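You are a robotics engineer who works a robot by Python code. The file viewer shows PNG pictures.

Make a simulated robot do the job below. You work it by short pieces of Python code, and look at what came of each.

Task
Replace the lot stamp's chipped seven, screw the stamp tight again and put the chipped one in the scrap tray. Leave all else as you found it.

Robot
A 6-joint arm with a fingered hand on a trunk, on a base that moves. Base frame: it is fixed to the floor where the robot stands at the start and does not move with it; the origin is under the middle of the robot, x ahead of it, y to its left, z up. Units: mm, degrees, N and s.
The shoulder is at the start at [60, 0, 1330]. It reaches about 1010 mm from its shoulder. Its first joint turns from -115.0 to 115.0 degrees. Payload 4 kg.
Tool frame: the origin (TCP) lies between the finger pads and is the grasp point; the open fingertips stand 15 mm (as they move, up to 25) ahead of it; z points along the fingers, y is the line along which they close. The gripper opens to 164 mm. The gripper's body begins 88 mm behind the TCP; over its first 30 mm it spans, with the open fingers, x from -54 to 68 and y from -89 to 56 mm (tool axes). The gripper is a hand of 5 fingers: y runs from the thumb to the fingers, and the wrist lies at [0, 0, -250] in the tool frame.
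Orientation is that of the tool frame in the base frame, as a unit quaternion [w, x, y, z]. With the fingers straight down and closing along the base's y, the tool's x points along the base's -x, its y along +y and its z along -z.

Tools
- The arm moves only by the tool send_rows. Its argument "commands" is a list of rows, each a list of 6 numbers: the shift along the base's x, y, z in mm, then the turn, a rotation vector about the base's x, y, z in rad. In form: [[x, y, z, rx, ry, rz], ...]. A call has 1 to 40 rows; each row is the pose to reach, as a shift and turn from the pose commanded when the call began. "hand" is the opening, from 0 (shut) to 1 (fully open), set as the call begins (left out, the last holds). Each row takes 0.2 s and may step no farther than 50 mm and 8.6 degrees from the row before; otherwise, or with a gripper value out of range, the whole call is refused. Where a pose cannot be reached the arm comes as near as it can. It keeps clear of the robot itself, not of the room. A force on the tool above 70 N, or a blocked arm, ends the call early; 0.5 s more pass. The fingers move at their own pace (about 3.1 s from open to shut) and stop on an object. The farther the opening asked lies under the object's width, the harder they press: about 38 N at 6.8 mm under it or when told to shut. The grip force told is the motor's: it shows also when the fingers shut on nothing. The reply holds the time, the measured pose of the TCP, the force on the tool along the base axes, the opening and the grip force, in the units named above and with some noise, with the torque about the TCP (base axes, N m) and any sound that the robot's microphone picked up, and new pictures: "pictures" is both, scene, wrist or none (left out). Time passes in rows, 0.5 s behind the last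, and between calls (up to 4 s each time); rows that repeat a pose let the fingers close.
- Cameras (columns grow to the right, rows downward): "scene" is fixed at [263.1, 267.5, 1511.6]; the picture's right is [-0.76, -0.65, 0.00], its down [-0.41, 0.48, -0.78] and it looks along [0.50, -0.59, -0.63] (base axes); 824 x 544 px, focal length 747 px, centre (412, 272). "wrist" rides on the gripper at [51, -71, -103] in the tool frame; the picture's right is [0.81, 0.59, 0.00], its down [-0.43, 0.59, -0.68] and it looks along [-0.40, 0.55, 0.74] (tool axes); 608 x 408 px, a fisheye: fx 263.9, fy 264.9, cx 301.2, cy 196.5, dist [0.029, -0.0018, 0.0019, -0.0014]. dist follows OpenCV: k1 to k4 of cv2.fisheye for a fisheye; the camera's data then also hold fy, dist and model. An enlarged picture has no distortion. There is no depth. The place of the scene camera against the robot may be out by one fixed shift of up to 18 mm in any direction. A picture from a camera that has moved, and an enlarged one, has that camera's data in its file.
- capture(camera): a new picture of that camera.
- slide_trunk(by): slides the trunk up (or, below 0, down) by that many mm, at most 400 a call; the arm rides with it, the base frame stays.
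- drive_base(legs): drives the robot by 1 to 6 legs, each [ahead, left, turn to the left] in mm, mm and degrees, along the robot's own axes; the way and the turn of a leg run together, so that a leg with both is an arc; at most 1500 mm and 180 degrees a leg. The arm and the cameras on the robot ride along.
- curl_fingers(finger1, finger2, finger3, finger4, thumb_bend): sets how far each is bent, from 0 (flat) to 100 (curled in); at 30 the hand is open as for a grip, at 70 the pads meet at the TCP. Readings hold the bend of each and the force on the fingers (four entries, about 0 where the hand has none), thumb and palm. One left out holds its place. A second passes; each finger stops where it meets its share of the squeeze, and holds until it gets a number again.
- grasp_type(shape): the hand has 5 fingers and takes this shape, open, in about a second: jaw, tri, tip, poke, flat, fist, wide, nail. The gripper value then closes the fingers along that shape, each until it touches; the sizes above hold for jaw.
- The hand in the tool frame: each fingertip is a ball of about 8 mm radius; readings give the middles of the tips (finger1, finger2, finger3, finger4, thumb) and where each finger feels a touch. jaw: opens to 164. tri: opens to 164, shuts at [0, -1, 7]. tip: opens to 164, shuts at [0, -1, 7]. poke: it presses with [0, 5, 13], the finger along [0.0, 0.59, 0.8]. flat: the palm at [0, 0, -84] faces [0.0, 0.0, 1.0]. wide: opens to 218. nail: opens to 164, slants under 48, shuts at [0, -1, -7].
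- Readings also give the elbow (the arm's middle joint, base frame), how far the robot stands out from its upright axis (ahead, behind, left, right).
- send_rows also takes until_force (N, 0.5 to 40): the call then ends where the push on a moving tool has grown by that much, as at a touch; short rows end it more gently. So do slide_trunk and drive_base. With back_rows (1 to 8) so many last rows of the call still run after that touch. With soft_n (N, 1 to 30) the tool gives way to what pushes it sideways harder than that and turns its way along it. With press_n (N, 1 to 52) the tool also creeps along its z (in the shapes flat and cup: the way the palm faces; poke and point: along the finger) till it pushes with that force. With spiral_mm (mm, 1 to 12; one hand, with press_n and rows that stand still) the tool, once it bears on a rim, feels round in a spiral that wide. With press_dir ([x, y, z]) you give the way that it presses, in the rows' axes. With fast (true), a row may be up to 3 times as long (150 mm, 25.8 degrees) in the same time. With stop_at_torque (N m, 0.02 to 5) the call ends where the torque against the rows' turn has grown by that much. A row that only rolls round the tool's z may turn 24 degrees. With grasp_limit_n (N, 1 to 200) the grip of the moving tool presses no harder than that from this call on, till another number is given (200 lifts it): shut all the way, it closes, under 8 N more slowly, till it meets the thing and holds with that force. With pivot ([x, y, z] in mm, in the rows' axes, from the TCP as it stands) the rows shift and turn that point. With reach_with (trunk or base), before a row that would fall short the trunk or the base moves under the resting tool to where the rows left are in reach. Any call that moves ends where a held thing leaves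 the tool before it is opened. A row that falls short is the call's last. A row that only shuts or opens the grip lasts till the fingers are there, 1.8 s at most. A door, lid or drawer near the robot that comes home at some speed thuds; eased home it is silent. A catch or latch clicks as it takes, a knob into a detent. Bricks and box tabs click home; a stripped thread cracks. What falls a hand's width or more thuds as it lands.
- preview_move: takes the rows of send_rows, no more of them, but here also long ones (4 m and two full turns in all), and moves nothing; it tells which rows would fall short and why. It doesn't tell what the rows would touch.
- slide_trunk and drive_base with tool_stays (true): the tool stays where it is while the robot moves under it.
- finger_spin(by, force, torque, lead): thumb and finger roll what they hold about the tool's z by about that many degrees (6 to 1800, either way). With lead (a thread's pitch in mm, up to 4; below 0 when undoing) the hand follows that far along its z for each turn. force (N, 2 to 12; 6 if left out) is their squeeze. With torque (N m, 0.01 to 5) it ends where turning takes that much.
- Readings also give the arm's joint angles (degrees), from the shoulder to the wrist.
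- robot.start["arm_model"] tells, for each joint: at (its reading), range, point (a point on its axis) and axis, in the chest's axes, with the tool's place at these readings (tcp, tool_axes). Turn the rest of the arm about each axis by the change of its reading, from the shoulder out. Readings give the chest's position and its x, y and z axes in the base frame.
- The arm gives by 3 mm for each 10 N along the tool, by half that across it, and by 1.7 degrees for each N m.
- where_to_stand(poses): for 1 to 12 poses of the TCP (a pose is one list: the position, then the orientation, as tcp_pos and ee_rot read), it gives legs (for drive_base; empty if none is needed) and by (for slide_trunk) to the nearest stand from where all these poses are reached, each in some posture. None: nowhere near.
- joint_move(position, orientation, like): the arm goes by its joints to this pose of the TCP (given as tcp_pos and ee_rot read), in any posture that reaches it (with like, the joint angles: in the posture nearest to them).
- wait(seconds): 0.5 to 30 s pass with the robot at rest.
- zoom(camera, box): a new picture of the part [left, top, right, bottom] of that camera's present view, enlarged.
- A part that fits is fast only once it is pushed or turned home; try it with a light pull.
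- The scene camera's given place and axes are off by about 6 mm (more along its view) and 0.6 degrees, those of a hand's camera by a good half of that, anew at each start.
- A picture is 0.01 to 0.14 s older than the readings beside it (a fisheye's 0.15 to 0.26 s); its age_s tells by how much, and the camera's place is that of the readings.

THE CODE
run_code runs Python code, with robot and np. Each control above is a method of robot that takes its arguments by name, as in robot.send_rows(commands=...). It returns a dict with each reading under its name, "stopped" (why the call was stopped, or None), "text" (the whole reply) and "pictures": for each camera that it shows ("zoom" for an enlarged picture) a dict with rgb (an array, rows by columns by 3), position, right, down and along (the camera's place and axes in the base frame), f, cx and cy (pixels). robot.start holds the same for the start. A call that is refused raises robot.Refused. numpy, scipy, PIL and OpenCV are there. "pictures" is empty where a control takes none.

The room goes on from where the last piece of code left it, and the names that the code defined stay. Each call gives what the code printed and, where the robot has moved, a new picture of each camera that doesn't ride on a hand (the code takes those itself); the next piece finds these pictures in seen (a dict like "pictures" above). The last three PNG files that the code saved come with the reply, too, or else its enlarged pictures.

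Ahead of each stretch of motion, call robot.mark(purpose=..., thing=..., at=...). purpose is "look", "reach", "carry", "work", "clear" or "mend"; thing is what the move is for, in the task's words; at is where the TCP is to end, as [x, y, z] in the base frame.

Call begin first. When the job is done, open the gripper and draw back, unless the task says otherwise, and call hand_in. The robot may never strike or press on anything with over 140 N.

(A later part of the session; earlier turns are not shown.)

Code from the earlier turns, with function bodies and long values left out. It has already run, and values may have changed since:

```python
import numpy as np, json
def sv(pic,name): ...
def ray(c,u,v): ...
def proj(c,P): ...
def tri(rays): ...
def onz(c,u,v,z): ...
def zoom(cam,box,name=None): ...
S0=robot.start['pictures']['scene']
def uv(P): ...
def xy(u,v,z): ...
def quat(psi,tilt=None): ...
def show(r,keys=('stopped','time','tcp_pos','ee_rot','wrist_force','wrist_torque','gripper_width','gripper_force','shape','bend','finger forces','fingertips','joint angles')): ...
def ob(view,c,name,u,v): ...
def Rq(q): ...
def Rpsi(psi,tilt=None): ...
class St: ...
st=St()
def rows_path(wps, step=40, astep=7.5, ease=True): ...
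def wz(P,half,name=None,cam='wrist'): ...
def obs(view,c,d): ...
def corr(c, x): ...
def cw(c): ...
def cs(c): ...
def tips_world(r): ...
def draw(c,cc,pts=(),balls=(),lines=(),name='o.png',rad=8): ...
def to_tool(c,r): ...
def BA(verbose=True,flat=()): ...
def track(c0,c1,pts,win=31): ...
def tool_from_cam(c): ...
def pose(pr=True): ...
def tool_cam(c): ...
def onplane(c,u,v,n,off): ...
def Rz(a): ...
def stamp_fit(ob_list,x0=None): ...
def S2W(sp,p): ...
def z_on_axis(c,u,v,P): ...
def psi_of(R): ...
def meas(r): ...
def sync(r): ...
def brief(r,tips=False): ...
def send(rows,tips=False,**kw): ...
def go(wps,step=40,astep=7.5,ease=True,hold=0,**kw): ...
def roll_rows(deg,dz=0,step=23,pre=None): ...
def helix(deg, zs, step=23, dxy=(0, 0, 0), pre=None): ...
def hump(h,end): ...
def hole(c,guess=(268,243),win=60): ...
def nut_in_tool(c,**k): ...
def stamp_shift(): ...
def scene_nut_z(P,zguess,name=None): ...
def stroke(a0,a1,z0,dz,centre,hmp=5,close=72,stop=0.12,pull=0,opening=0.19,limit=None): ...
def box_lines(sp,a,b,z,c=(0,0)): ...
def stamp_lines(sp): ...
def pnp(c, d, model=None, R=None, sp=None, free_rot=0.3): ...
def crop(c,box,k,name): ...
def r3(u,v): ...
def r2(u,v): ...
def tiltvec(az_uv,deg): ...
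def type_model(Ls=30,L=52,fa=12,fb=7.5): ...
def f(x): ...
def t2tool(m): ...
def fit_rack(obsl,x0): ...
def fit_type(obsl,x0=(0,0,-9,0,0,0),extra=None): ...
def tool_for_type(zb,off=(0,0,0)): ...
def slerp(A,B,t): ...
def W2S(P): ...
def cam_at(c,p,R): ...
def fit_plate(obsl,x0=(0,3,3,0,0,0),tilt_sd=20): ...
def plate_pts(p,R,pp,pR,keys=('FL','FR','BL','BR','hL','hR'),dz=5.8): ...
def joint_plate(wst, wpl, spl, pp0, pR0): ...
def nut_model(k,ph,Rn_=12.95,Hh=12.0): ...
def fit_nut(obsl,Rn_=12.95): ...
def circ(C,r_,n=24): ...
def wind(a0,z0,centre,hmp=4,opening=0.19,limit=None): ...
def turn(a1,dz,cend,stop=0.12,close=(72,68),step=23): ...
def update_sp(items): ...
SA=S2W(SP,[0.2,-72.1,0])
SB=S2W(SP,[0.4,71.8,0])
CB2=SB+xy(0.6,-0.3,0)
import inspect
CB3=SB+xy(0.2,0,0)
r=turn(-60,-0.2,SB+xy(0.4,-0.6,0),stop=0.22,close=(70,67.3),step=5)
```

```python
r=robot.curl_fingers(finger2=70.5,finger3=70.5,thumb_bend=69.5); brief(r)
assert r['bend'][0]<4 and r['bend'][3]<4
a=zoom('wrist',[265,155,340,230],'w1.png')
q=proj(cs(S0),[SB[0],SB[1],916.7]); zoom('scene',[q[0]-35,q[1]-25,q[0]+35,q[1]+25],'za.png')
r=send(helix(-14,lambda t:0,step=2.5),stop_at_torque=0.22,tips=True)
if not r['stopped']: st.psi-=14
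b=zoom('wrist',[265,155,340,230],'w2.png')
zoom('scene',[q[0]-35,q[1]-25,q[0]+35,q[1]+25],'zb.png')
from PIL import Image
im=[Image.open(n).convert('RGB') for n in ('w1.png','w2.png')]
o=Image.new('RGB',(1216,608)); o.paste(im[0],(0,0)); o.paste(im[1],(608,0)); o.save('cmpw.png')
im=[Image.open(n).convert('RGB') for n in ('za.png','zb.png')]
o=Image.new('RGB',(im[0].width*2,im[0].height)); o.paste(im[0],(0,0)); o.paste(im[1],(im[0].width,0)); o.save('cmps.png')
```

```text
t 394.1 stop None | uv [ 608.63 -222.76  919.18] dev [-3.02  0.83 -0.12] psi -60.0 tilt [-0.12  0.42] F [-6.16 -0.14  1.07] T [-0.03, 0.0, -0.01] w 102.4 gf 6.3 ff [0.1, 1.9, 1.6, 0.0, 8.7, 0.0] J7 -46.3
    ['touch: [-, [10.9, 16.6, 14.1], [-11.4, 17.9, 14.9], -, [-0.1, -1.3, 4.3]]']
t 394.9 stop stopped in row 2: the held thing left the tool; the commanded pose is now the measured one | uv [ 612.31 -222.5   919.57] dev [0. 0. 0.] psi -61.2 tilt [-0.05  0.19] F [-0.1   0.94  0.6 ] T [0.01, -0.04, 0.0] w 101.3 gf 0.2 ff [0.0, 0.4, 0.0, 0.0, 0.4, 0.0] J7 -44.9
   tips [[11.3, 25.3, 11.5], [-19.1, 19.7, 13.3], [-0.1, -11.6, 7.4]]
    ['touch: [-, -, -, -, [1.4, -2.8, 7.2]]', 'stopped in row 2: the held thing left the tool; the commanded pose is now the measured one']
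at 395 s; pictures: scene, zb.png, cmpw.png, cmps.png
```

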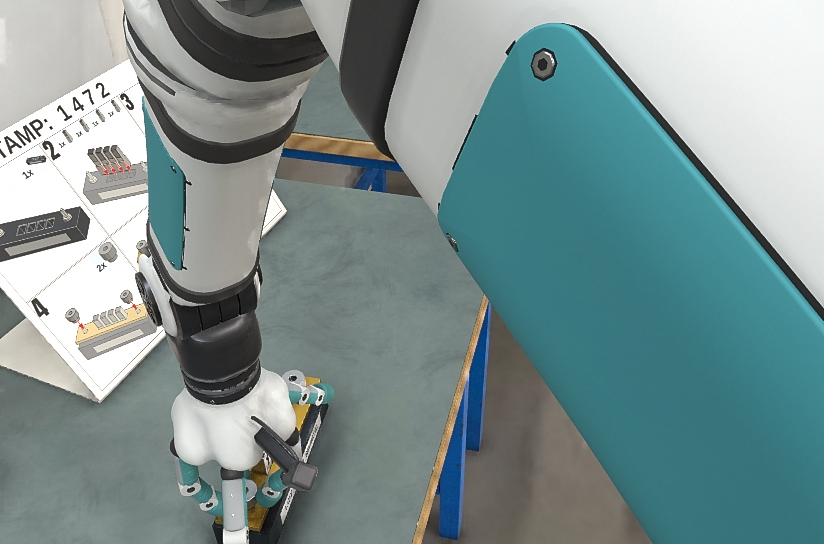

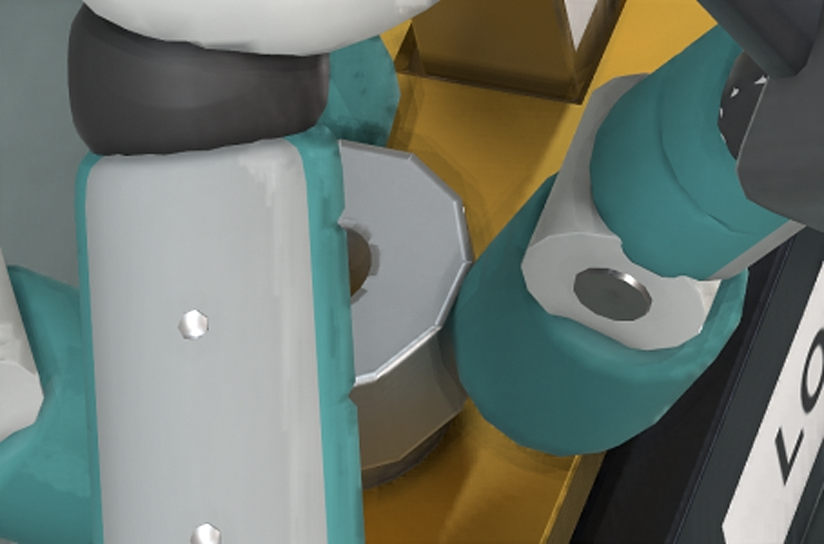

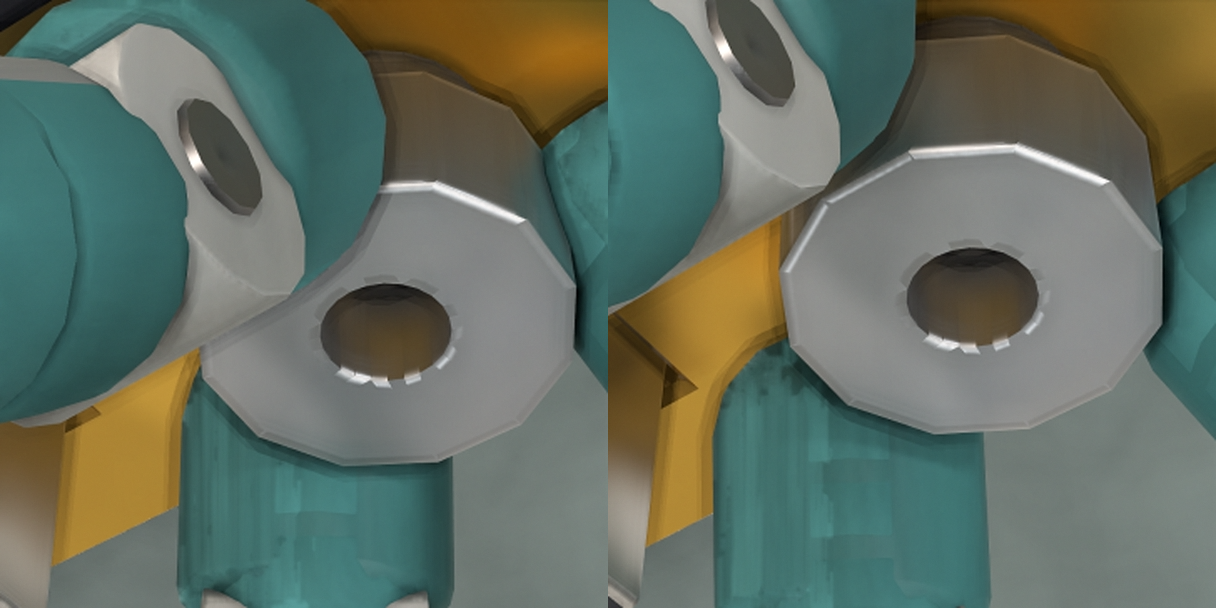

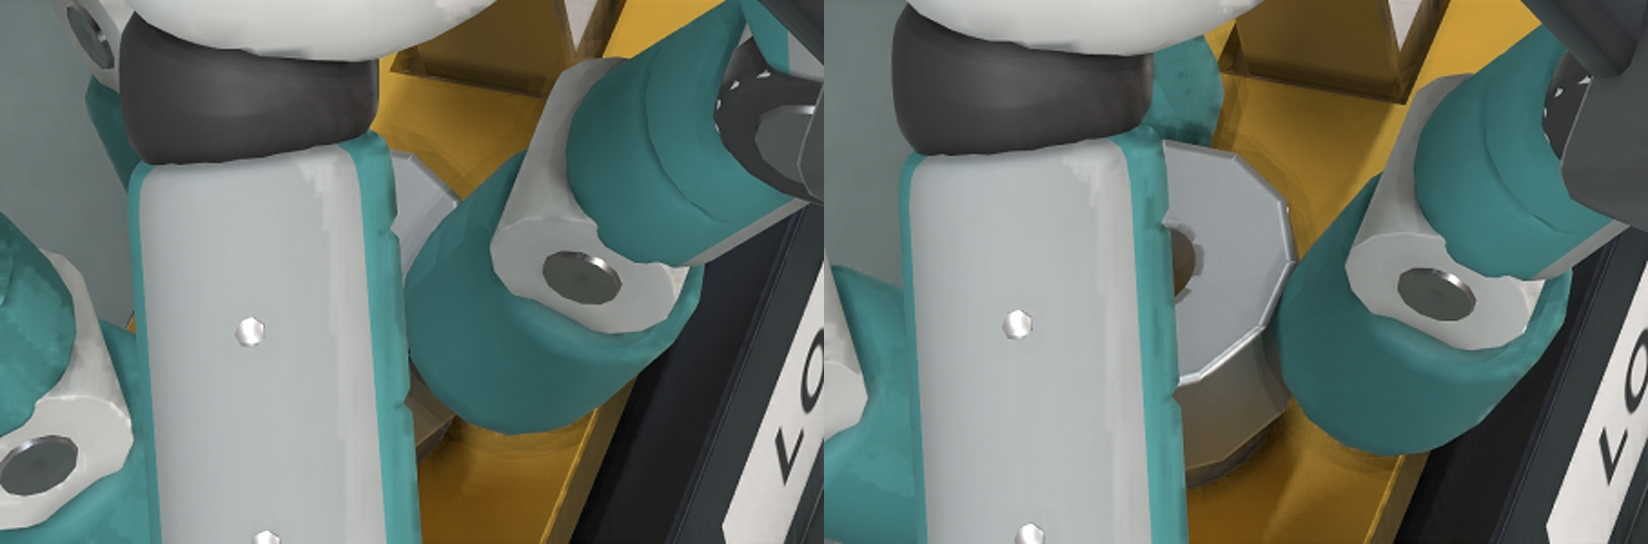

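```python
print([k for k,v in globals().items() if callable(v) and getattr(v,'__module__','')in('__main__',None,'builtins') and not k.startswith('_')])
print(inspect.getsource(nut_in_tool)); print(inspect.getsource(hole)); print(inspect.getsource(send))
c=zoom('wrist',[235,120,385,270],'w1.png'); print(nut_in_tool(c))
z=zoom('scene',[190,350,390,544],'s1.png')
print(st.p,uv(st.p),st.psi,psi_of(st.R))
```

```text
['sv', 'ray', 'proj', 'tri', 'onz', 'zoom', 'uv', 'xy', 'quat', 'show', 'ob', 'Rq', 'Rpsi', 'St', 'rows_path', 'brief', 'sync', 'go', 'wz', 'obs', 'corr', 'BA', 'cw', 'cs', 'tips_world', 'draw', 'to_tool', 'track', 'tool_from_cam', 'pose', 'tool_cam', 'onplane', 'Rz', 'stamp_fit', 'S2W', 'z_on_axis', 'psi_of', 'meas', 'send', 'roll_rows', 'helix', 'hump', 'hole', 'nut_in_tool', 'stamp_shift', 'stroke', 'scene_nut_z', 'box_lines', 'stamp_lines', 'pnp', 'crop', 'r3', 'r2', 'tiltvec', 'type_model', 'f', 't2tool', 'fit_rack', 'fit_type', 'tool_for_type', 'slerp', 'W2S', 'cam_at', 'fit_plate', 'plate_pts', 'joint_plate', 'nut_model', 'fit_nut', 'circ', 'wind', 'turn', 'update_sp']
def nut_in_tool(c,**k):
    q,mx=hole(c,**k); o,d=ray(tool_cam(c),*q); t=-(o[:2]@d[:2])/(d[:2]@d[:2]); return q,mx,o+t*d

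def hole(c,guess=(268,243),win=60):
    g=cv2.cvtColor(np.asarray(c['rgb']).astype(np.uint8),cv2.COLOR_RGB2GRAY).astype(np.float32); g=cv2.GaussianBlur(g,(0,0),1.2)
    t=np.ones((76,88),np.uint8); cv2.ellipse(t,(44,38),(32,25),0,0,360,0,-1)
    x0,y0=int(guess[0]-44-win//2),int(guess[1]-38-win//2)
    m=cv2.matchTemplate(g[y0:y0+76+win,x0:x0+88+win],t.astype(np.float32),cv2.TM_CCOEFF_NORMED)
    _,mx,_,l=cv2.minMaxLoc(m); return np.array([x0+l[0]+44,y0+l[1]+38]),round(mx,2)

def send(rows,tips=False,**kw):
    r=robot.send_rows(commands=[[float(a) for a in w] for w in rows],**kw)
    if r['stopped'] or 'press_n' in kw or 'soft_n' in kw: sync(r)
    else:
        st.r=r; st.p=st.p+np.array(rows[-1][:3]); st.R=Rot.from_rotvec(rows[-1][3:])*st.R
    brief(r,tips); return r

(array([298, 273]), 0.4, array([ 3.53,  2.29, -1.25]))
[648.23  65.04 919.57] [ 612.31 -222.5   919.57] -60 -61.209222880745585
at 395 s; pictures: w1.png, s1.png
```

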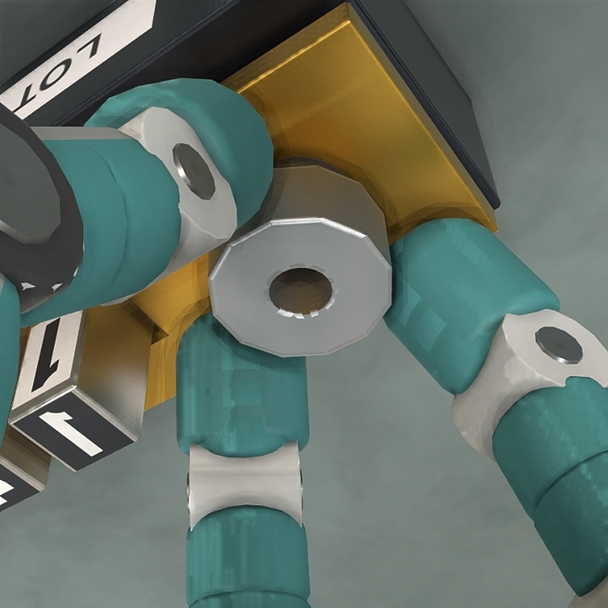

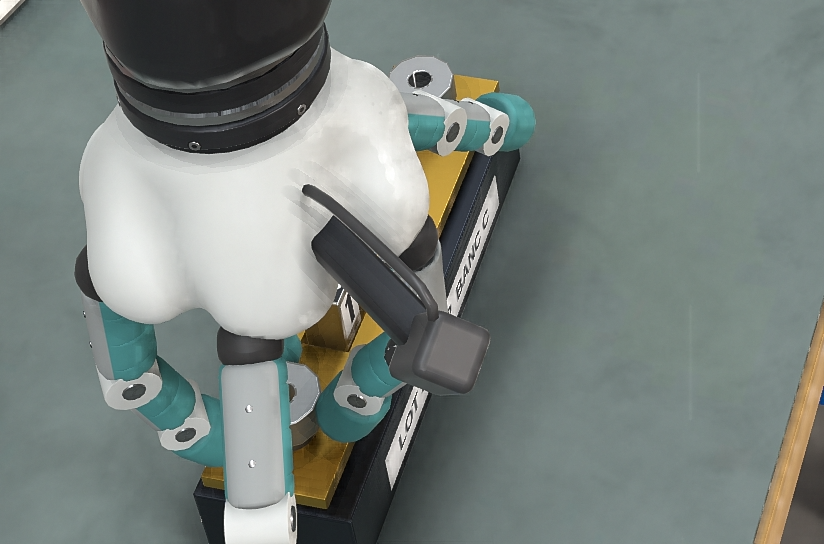

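```python
q,mx=hole(c,guess=(302,291),win=30); print(q,mx)
o,d=ray(tool_cam(c),*q); 
m=meas(st.r) if False else None
Pw=onz(cw(c),q[0],q[1],916.7); print('wrist',Pw,uv(Pw))
for zt in (2.8,3.5,4.2):
    t=(zt-o[2])/d[2]; pt=o+t*d; P=st.p+st.R.apply(pt); print(zt,pt,uv(P))
# scene: right nut
qa=proj(cs(S0),[SA[0],SA[1],916.7]); ca=zoom('scene',[qa[0]-50,qa[1]-35,qa[0]+50,qa[1]+35],'z4.png'); cc=cs(ca)
qq,mx=hole(ca,guess=proj(cc,[SA[0],SA[1],916.7]),win=50); PA=onz(cc,qq[0],qq[1],916.7); print('A',uv(PA),uv(SA),mx)
qb=proj(cs(S0),[SB[0],SB[1],916.7]); cb=zoom('scene',[qb[0]-60,qb[1]-40,qb[0]+60,qb[1]+40],'z3.png')
```

```text
[300 289] 0.88
wrist [655.24  69.47 916.7 ] [ 620.55 -221.55  916.7 ]
2.8 [0.22 7.74 2.8 ] [ 620.03 -221.85  916.77]
3.5 [-0.11  8.26  3.5 ] [ 620.57 -222.16  916.07]
4.2 [-0.44  8.78  4.2 ] [ 621.1  -222.46  915.37]
A [ 627.45 -365.86  916.7 ] [ 627.83 -365.93    0.  ] 0.83
at 395 s; pictures: z4.png, z3.png
```

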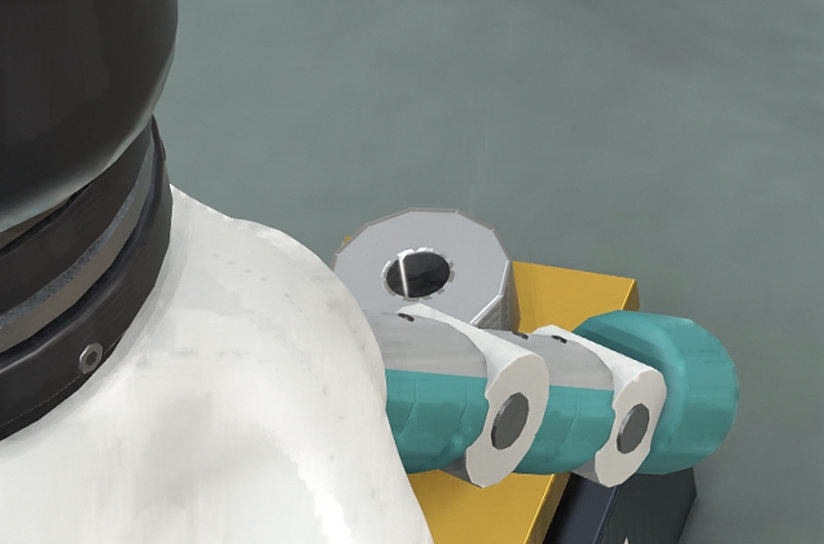

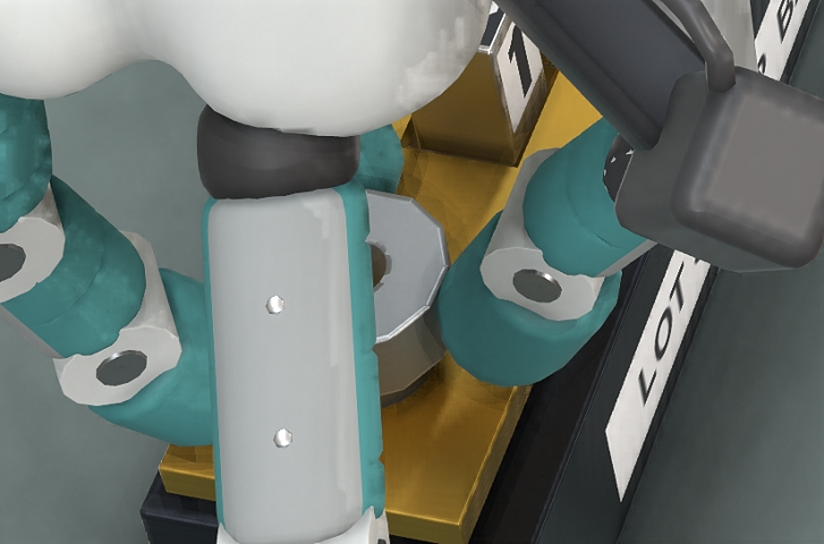

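```python
SBo=SB.copy(); SB=xy(620.0,-222.1,0); SA=xy(627.45,-365.86,0); st.psi=psi_of(st.R)
CB2=SB+xy(-0.2,-0.7,0)
robot.mark(purpose='mend',thing='left nut of the stamp',at=[float(CB2[0]),float(CB2[1]),919.5])
tgt=np.array([CB2[0],CB2[1],919.5]); R1=Rpsi(-22); dR=(R1*st.R.inv()).as_rotvec(); dp=tgt-st.p
rows=[[0]*6,[0]*6]+[list(dp*min(1,i/3))+list(dR*i/5) for i in range(1,6)]
r=send(rows,hand=0.24,tips=True)
if not r['stopped']: st.psi=-22
c=zoom('wrist',[235,120,385,270],'w1.png'); print(nut_in_tool(c))
def nut_xy(c,guess=(268,250),z=916.7):
    q,mx=hole(c,guess=guess); P=onz(cw(c),q[0],q[1],z); return uv(P),mx
print(nut_xy(c))
```

```text
t 397.3 stop None | uv [ 619.22 -223.88  919.5 ] dev [-0.58 -1.08  0.  ] psi -21.9 tilt [0.01 0.23] F [ 0.73 -1.02  0.3 ] T [0.03, -0.01, -0.02] w 38.7 gf 0.0 ff [0.0, 0.0, 0.1, 0.0, 0.0, 0.0] J7 -83.8
   tips [[17.1, 21.4, 6.8], [-16.8, 23.2, 6.5], [0.5, -28.0, 7.4]]
(array([269, 258]), 0.92, array([0.32, 0.23, 2.14]))
(array([ 619.39, -223.86,  916.7 ]), 0.92)
at 397 s; pictures: scene, w1.png
```

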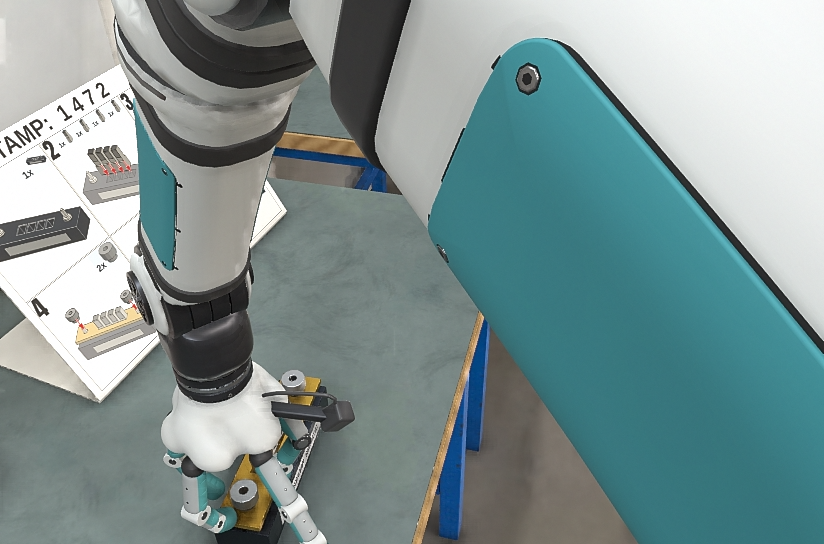

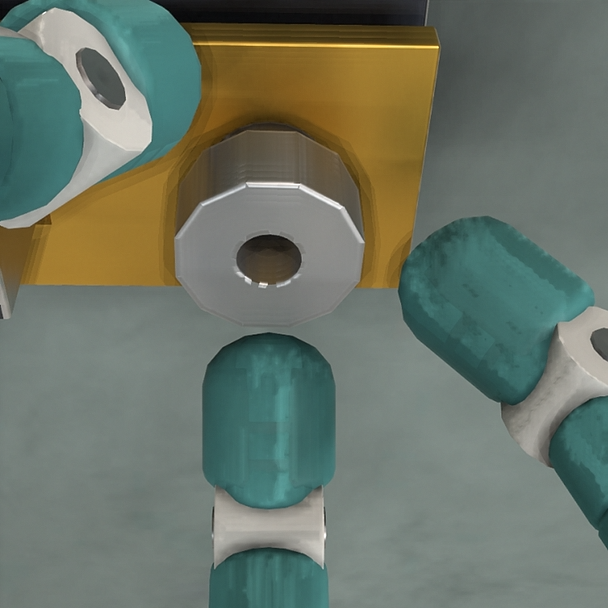

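```python
robot.mark(purpose='work',thing='left nut of the stamp',at=[float(CB2[0]),float(CB2[1]),919.5])
print(scene_nut_z(SB,916.7))
q=proj(cs(S0),[SB[0],SB[1],916.7]); BOX=[q[0]-35,q[1]-25,q[0]+35,q[1]+25]
zoom('scene',BOX,'za.png')
r=robot.curl_fingers(finger2=70,finger3=70,thumb_bend=67.3); brief(r)
assert r['bend'][0]<4 and r['bend'][3]<4
a=zoom('wrist',[265,155,340,230],'w1.png')
r=send(helix(-24,lambda t:0,step=4),stop_at_torque=0.22,tips=True)
st.psi=psi_of(st.R)
b=zoom('wrist',[265,155,340,230],'w2.png')
zoom('scene',BOX,'zb.png')
def side(ns,out):
    im=[Image.open(n).convert('RGB') for n in ns]
    o=Image.new('RGB',(sum(i.width for i in im),im[0].height)); x=0
    for i in im: o.paste(i,(x,0)); x+=i.width
    o.save(out)
side(('w1.png','w2.png'),'cmpw.png'); side(('za.png','zb.png'),'cmps.png')
```

```text
(np.float64(916.24), np.float64(0.14), 0.79)
t 398.5 stop None | uv [ 619.   -224.14  920.82] dev [-0.8  -1.34  1.32] psi -22.0 tilt [0.08 0.39] F [-0.66 -0.73  1.63] T [0.09, -0.07, 0.02] w 100.3 gf 10.0 ff [0.0, 5.2, 5.3, 0.1, 10.9, 0.0] J7 -83.9
    ['touch: [-, [6.8, 12.3, 11.8], [-8.2, 11.0, 11.6], -, [1.3, -9.9, 7.9]]']
t 400.2 stop None | uv [ 618.13 -223.11  920.65] dev [-1.67 -0.31  1.15] psi -45.6 tilt [ 0.08 -0.09] F [-1.67  0.91  0.4 ] T [0.04, -0.05, 0.06] w 100.4 gf 10.4 ff [0.0, 4.7, 6.5, 0.0, 10.0, 0.0] J7 -59.7
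   tips [[13.3, 14.5, 12.8], [-6.7, 17.8, 12.5], [0.4, -16.2, 7.2]]
    ['touch: [-, [9.3, 8.7, 13.3], [-6.4, 12.9, 12.1], -, [-1.1, -10.7, 7.1]]']
at 400 s; pictures: scene, zb.png, cmpw.png, cmps.png
```

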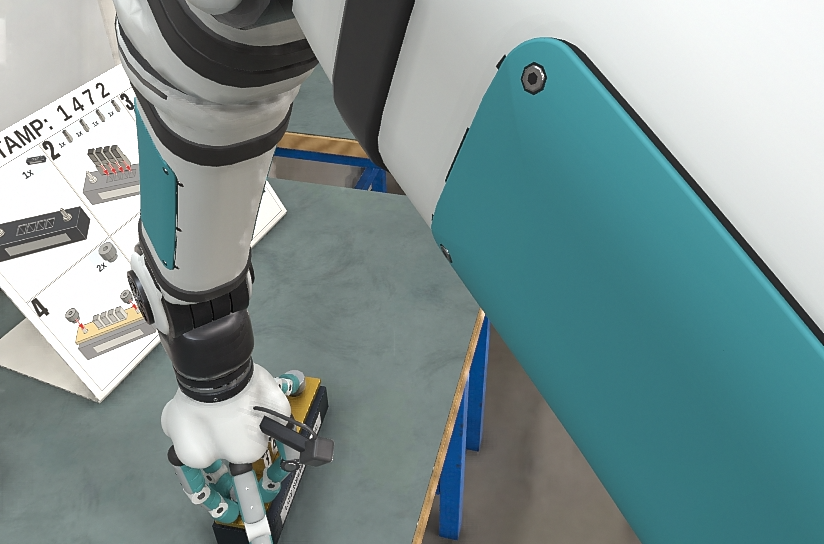

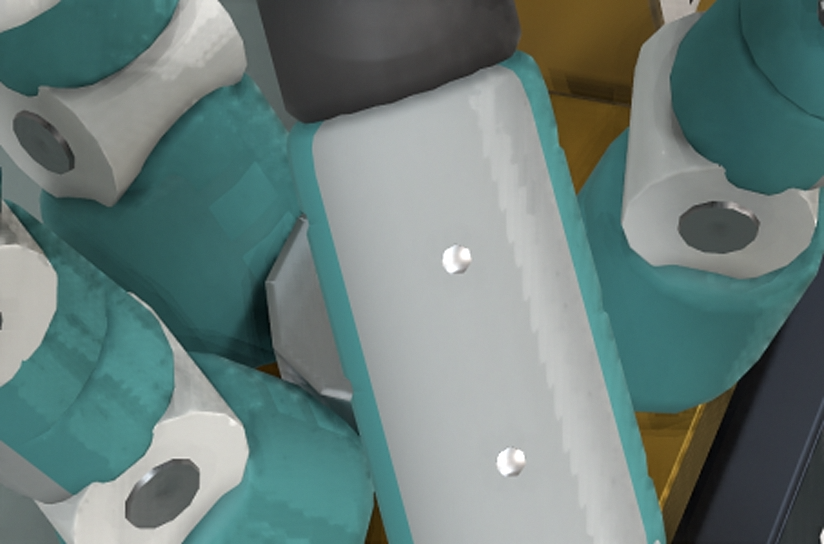

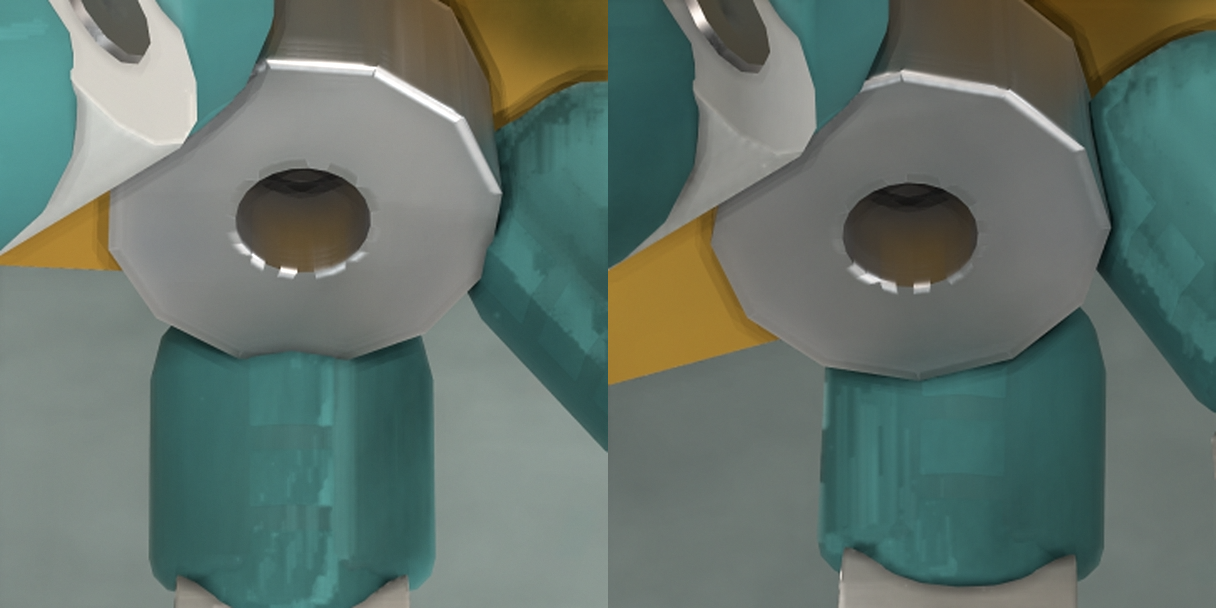

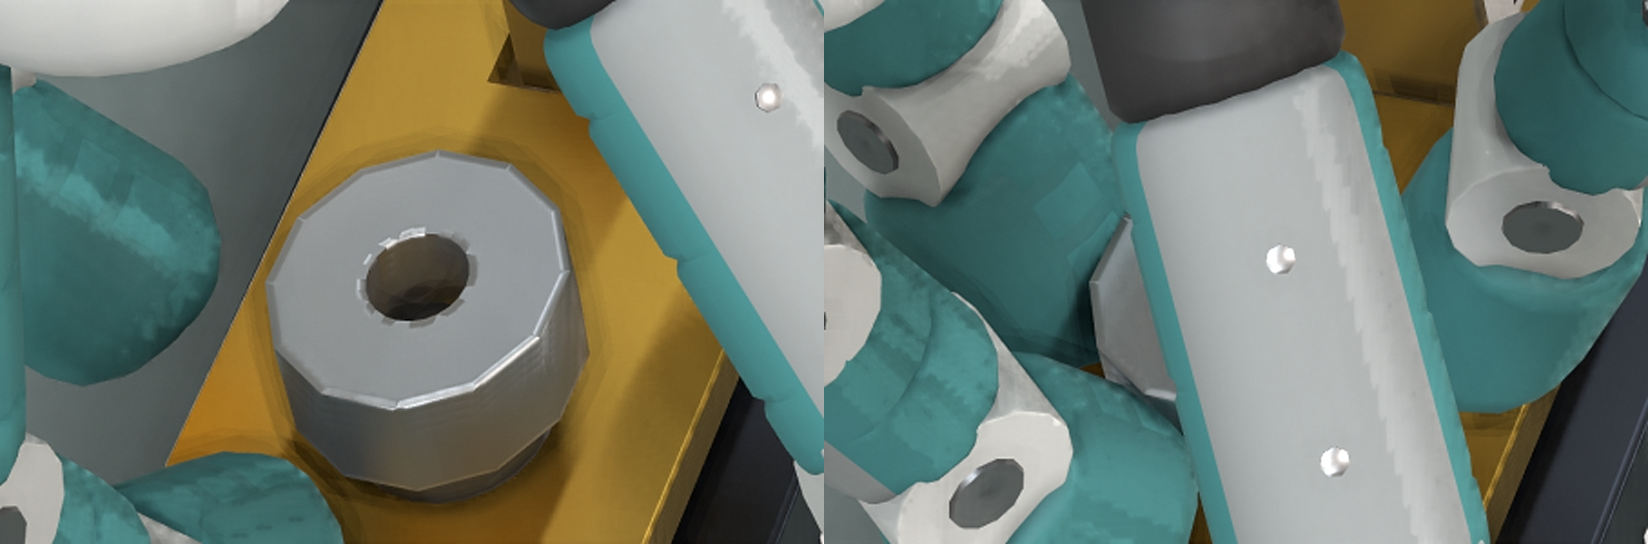

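```python
CB2=SB+xy(-0.2,-0.6,0)
r=wind(22,919.8,CB2,hmp=2,opening=0.2,limit=40)
if not r['stopped']:
    c=zoom('wrist',[235,120,385,270],'w0.png'); print(nut_in_tool(c), nut_xy(c))
    r=robot.curl_fingers(finger2=70.3,finger3=70.3,thumb_bend=67.4); brief(r); print(r['bend'])
    a=zoom('wrist',[265,155,340,230],'w1.png')
```

```text
t 402.5 stop None | uv [ 618.62 -222.51  921.04] dev [-1.18  0.19  1.24] psi 22.3 tilt [-0.21  0.04] F [0.43 1.12 1.8 ] T [-0.03, -0.03, -0.02] w 32.7 gf 0.0 ff [0.0, 0.1, 0.1, 0.1, 1.9, 0.1] J7 -127.5
    ['touch: [-, -, -, -, [-1.6, -35.5, 1.1]]']
(array([261, 253]), 0.94, array([-0.55, -0.4 ,  3.21])) (array([ 619.83, -222.27,  916.7 ]), 0.94)
t 403.6 stop None | uv [ 618.16 -223.39  924.3 ] dev [-1.64 -0.69  4.5 ] psi 22.2 tilt [-0.17  0.14] F [-0.28  1.47  5.16] T [0.06, 0.06, 0.06] w 100.8 gf 11.4 ff [0.1, 6.9, 7.0, 0.1, 9.0, 0.1] J7 -127.7
    ['touch: [-, [7.9, 11.0, 11.8], [-8.0, 10.6, 11.3], -, [1.0, -11.9, 9.9]]']
[0.0, 62.0, 62.0, 0.0, 70.0]
at 404 s; pictures: scene, w0.png, w1.png
```

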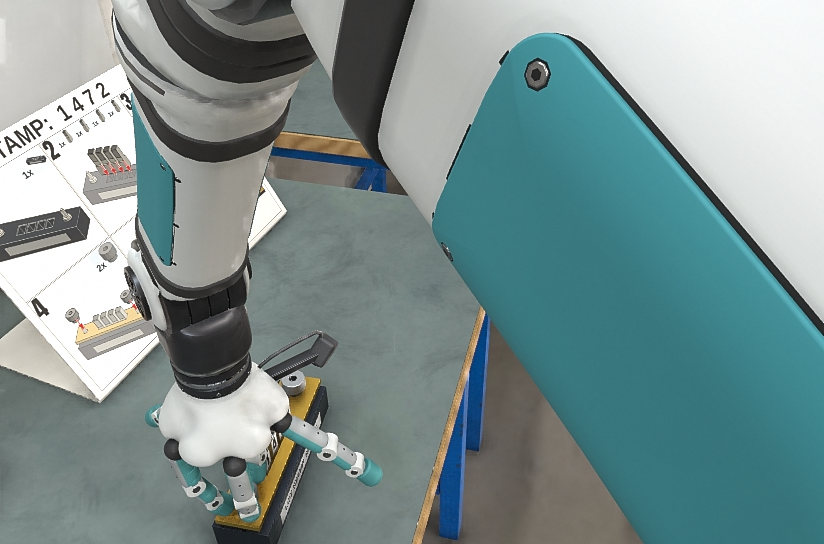

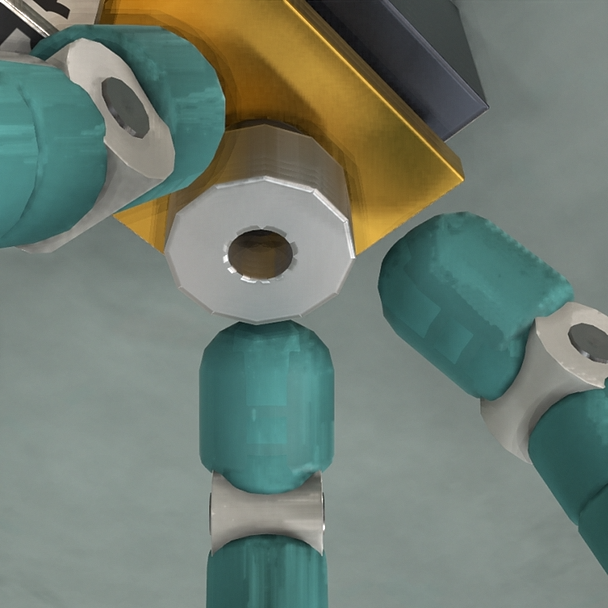

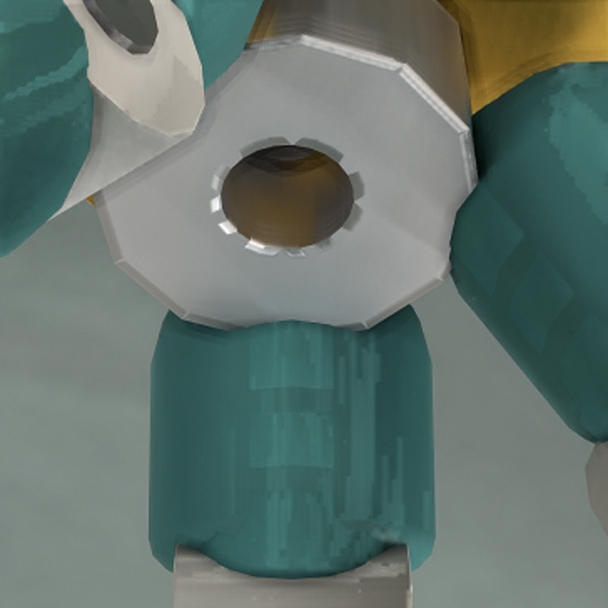

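```python
r=send(helix(-50,lambda t:-0.5*t,step=5),stop_at_torque=0.15,tips=True)
st.psi=psi_of(st.R)
b=zoom('wrist',[265,155,340,230],'w2.png')
zoom('scene',BOX,'zb.png')
side(('w1.png','w2.png'),'cmpw.png'); side(('za.png','zb.png'),'cmps.png')
print(r['text'])
```

```text
t 406.2 stop None | uv [ 619.69 -221.86  922.  ] dev [-0.11  0.84  2.7 ] psi -27.1 tilt [0.04 0.32] F [-1.66  3.02  7.6 ] T [0.06, 0.0, 0.22] w 100.8 gf 12.7 ff [0.0, 6.4, 9.2, 0.1, 10.5, 0.0] J7 -78.6
   tips [[14.6, 7.3, 11.8], [-3.0, 17.3, 11.2], [-0.1, -18.2, 10.0]]
    ['touch: [-, [10.1, 5.1, 12.5], [-3.9, 13.1, 11.0], -, [0.3, -12.1, 10.1]]']
time: 406.2
tcp_pos: [652.9, 68.0, 922.8]
ee_rot: [-0.001, 0.233, 0.972, 0.002]
wrist_force: [-2.8, 2.0, 7.6]
wrist_torque: [0.06, 0.0, 0.22]
gripper_width: 100.8
gripper_force: 12.7
shape: fingers
bend: [0.0, 64.0, 63.0, 0.0, 70.0]
finger forces: [0.0, 6.4, 9.2, 0.1, 10.5, 0.0]
fingertips: [[112.1, -35.9, -9.9], [14.6, 7.3, 11.8], [-3.0, 17.3, 11.2], [-113.1, -37.1, -10.4], [-0.1, -18.2, 10.0]]
touch: [-, [10.1, 5.1, 12.5], [-3.9, 13.1, 11.0], -, [0.3, -12.1, 10.1]]
joint angles: [40.7, 56.5, 0.0, 90.7, 0.6, 32.8, -78.6]
elbow: [412.0, 135.5, 1491.3]
joints allow a turn about the tool's z of: [250.0, -90.0]
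trunk travel left (down, up): [-858.0, 132.0]
robot x, y, heading: [47.5, 189.5, 25.6]
stands out: [554.0, 333.0, 308.0, 494.0]
chest position: [52.8, 191.1, 1330.1]
chest axes: [[0.9027, 0.4303, -0.001], [-0.4303, 0.9027, 0.0002], [0.001, 0.0003, 1.0]]
at 406 s; pictures: scene, zb.png, cmpw.png, cmps.png
```

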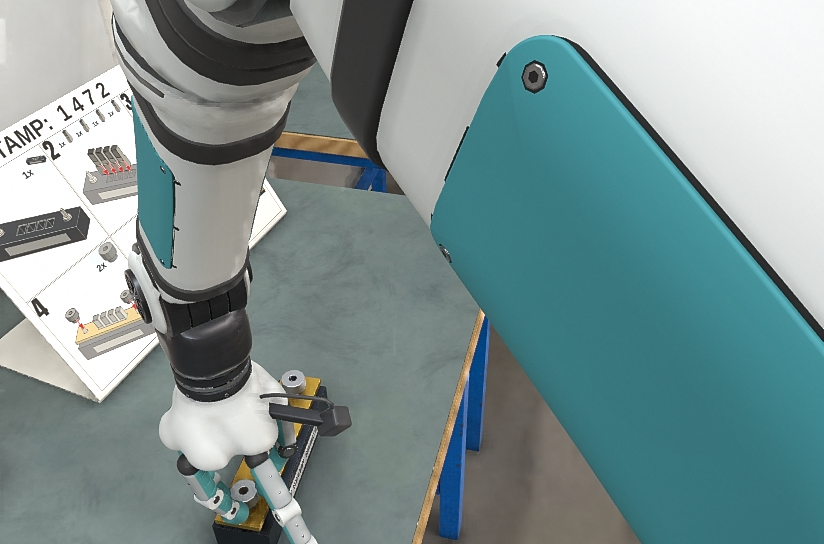

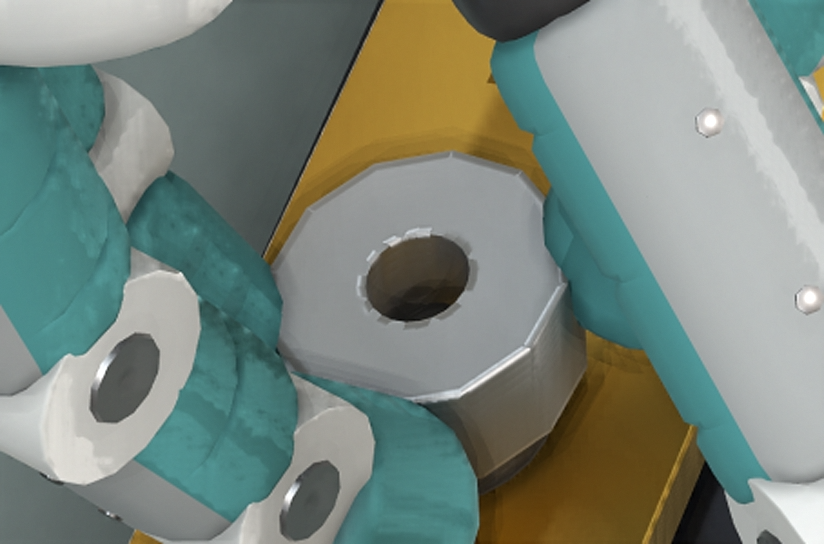

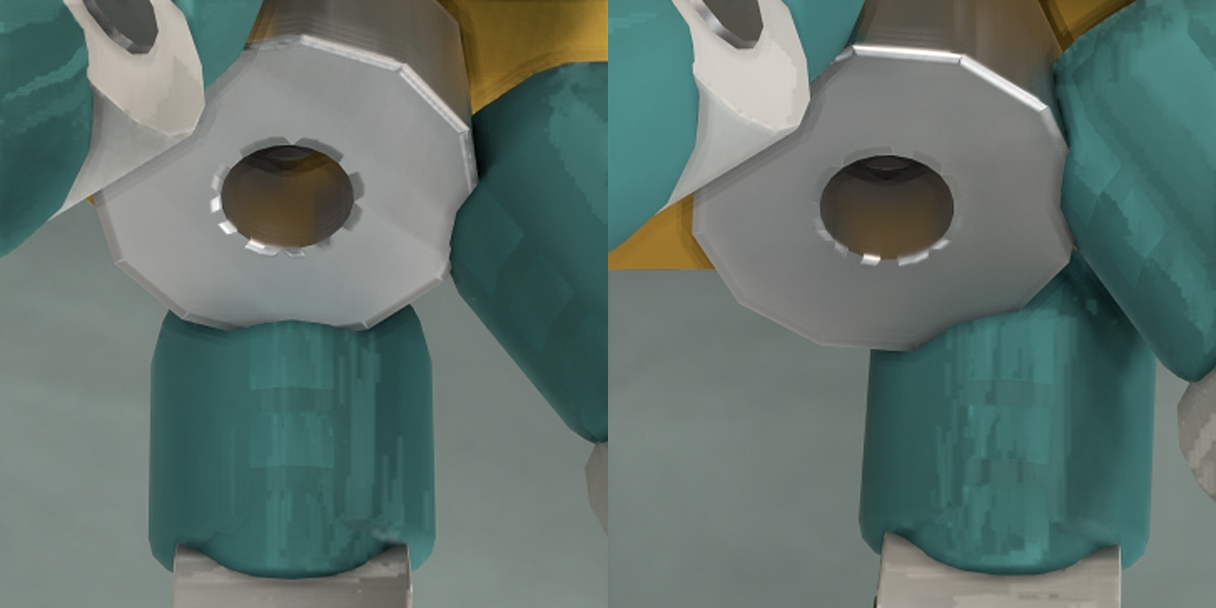

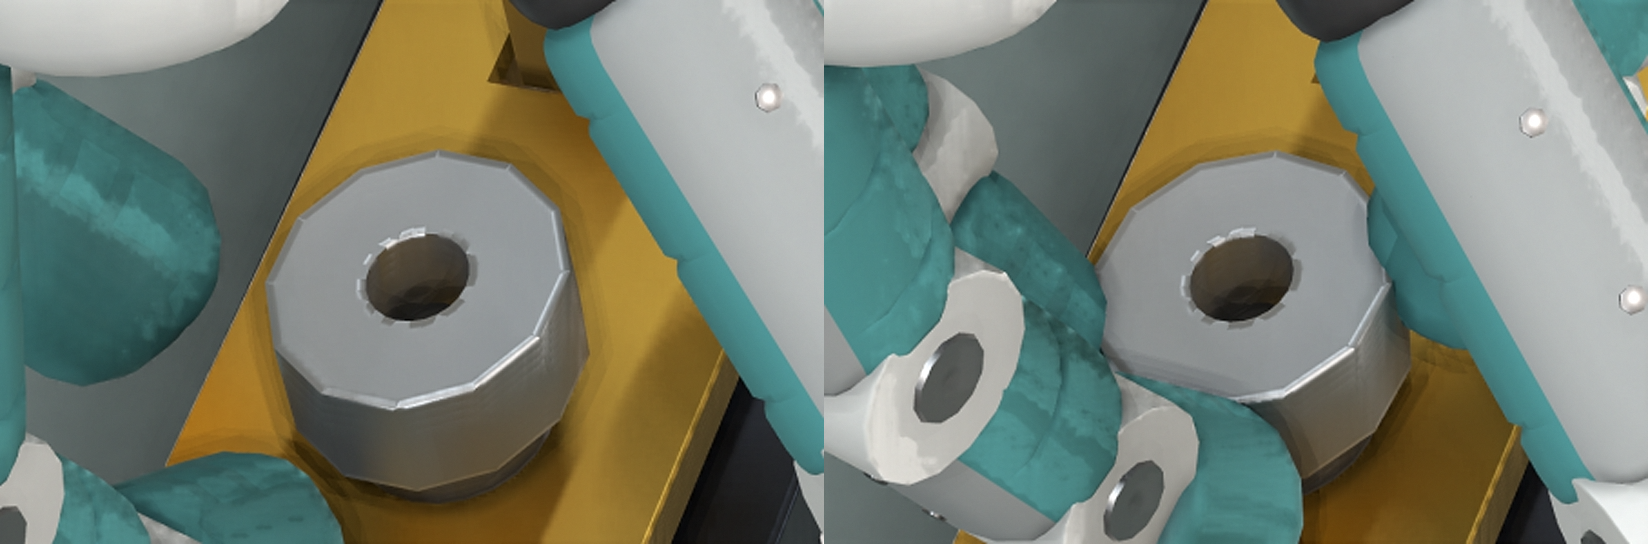

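```python
END=xy(545,-195,1070)
robot.mark(purpose='clear',thing='lot stamp',at=[float(a) for a in END])
rows=[[0]*6,[0]*6,[0,0,6,0,0,0],[0,0,20,0,0,0],[0,0,42,0,0,0]]
r=send(rows,hand=0.21,grasp_limit_n=200,tips=True)
if not r['stopped']:
    d=END-st.p
    fr=[0.12,0.3,0.5,0.68,0.83,0.94,1,1,1,1,1,1]
    rows=[[d[0]*f**1.5,d[1]*f**1.5,d[2]*f,0,0,0] for f in fr]
    r=send(rows,hand=1.0,tips=True)
c=robot.capture(camera='wrist')['pictures']['wrist']; sv(c,'wf.png') if False else Image.fromarray(np.asarray(c['rgb']).astype(np.uint8)).save('wf.png')
z=zoom('scene',[190,350,390,544],'s1.png')
```

```text
t 409.1 stop None | uv [ 619.53 -222.46  961.16] dev [-0.27  0.24 -0.14] psi -27.8 tilt [ 0.05 -0.09] F [ 0.09 -0.27  0.6 ] T [0.01, 0.01, 0.0] w 34.3 gf 0.1 ff [0.0, 0.0, 0.0, 0.1, 0.0, 0.0] J7 -77.4
   tips [[15.2, 20.7, 6.8], [-15.1, 19.7, 7.2], [0.3, -25.7, 6.7]]
t 411.5 stop None | uv [ 543.49 -196.07 1071.09] dev [-1.51 -1.07  1.09] psi -27.8 tilt [ 0.08 -0.15] F [-0.06 -0.17  0.05] T [-0.03, -0.01, 0.0] w 162.5 gf 0.1 ff [0.1, 0.1, 0.1, 0.0, 0.1, 0.0] J7 -80.7
   tips [[52.3, 72.7, 7.1], [-52.5, 73.0, 4.9], [0.1, -89.6, 6.8]]
at 412 s; pictures: scene, wf.png, s1.png
```

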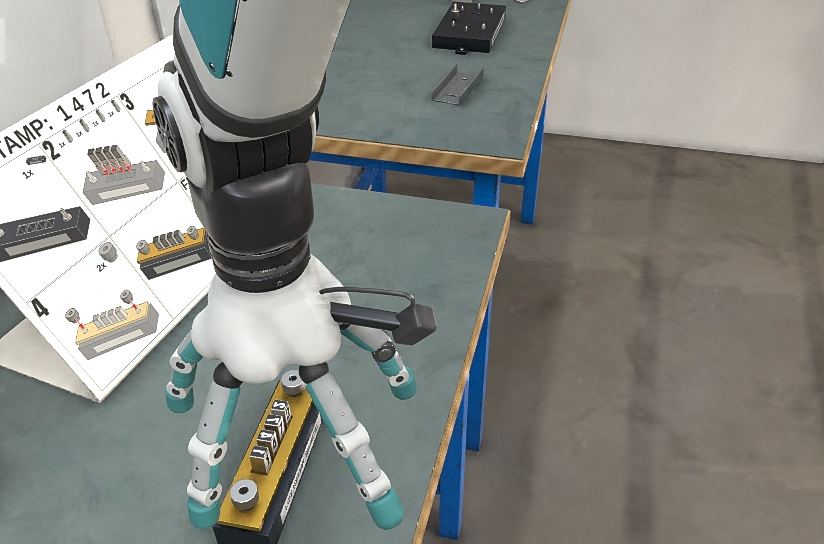

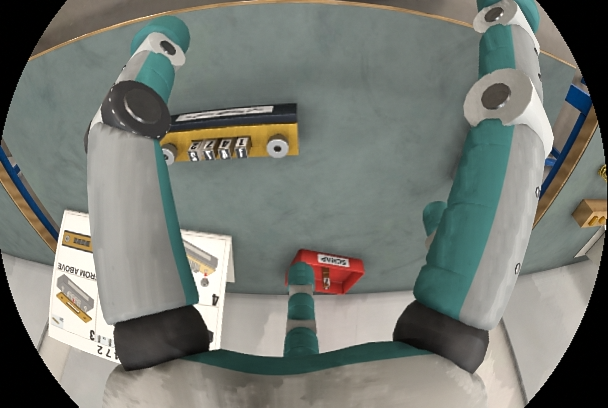

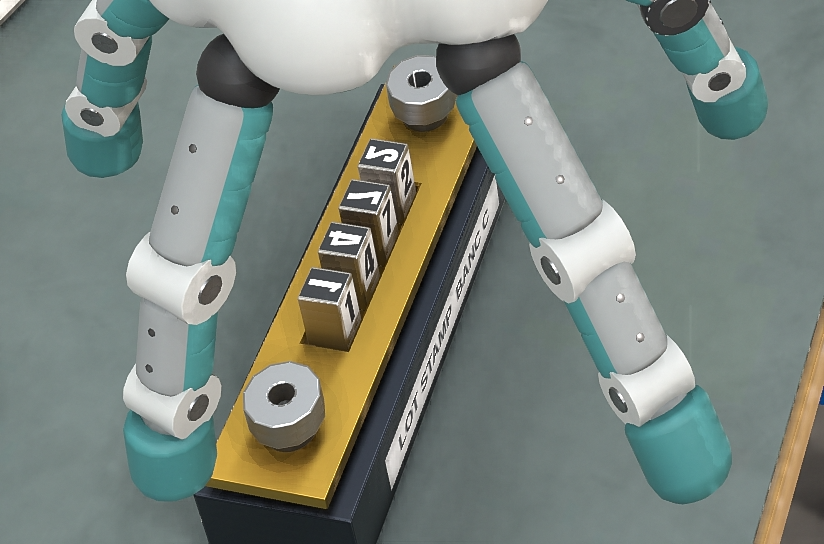

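```python
print('A',scene_nut_z(SA,916.7),'B',scene_nut_z(SB,916.7))
z=zoom('wrist',[150,85,310,185],'f1.png')
z=zoom('wrist',[285,235,375,305],'f2.png')
z=zoom('scene',[225,385,325,485],'f3.png')
```

```text
A (np.float64(916.69), np.float64(0.0), 0.82) B (np.float64(916.49), np.float64(0.23), 0.77)
at 412 s; pictures: f1.png, f2.png, f3.png
```

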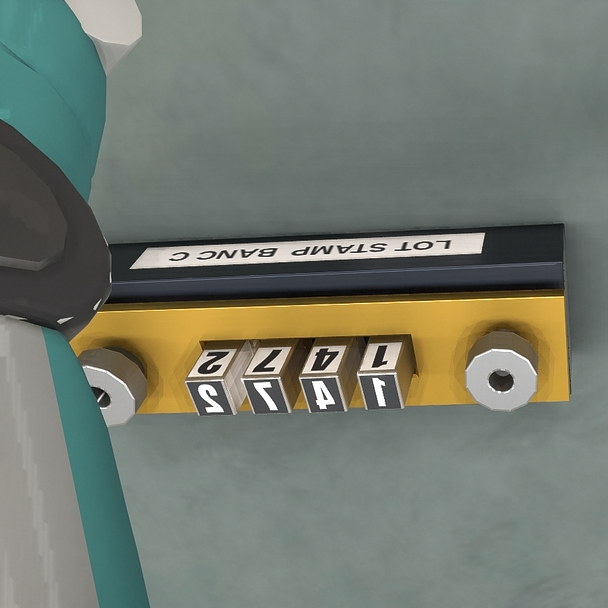

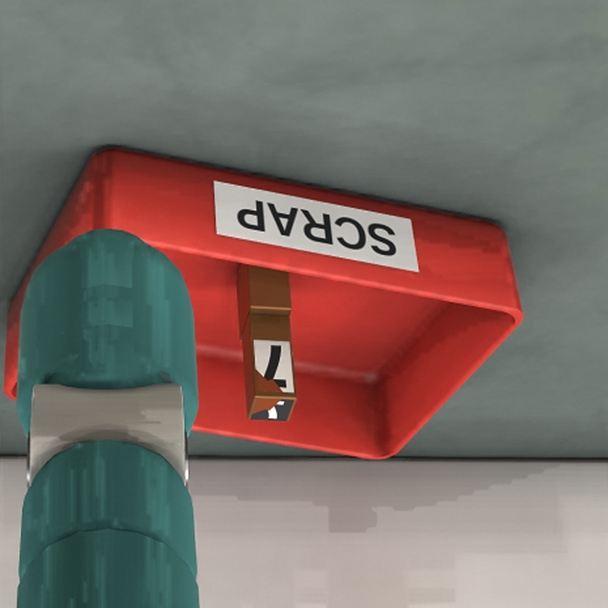

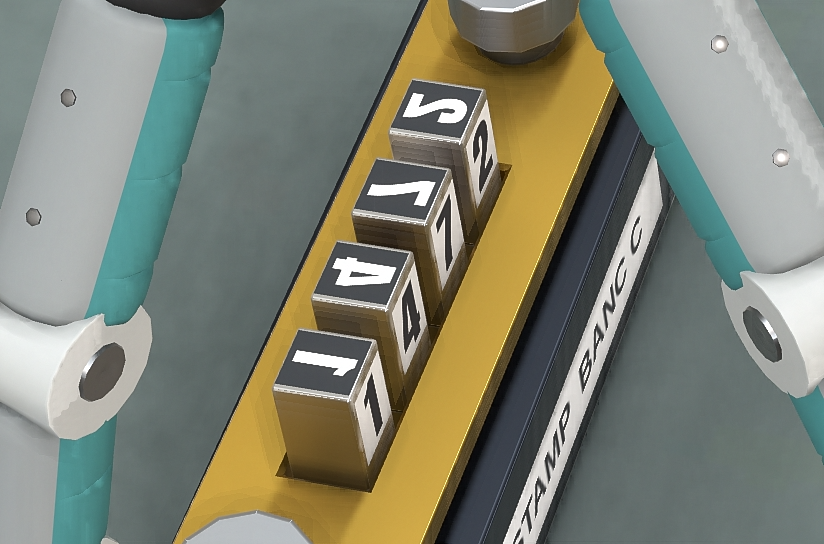

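Request:
hand_in()

```text
Handed in.
```

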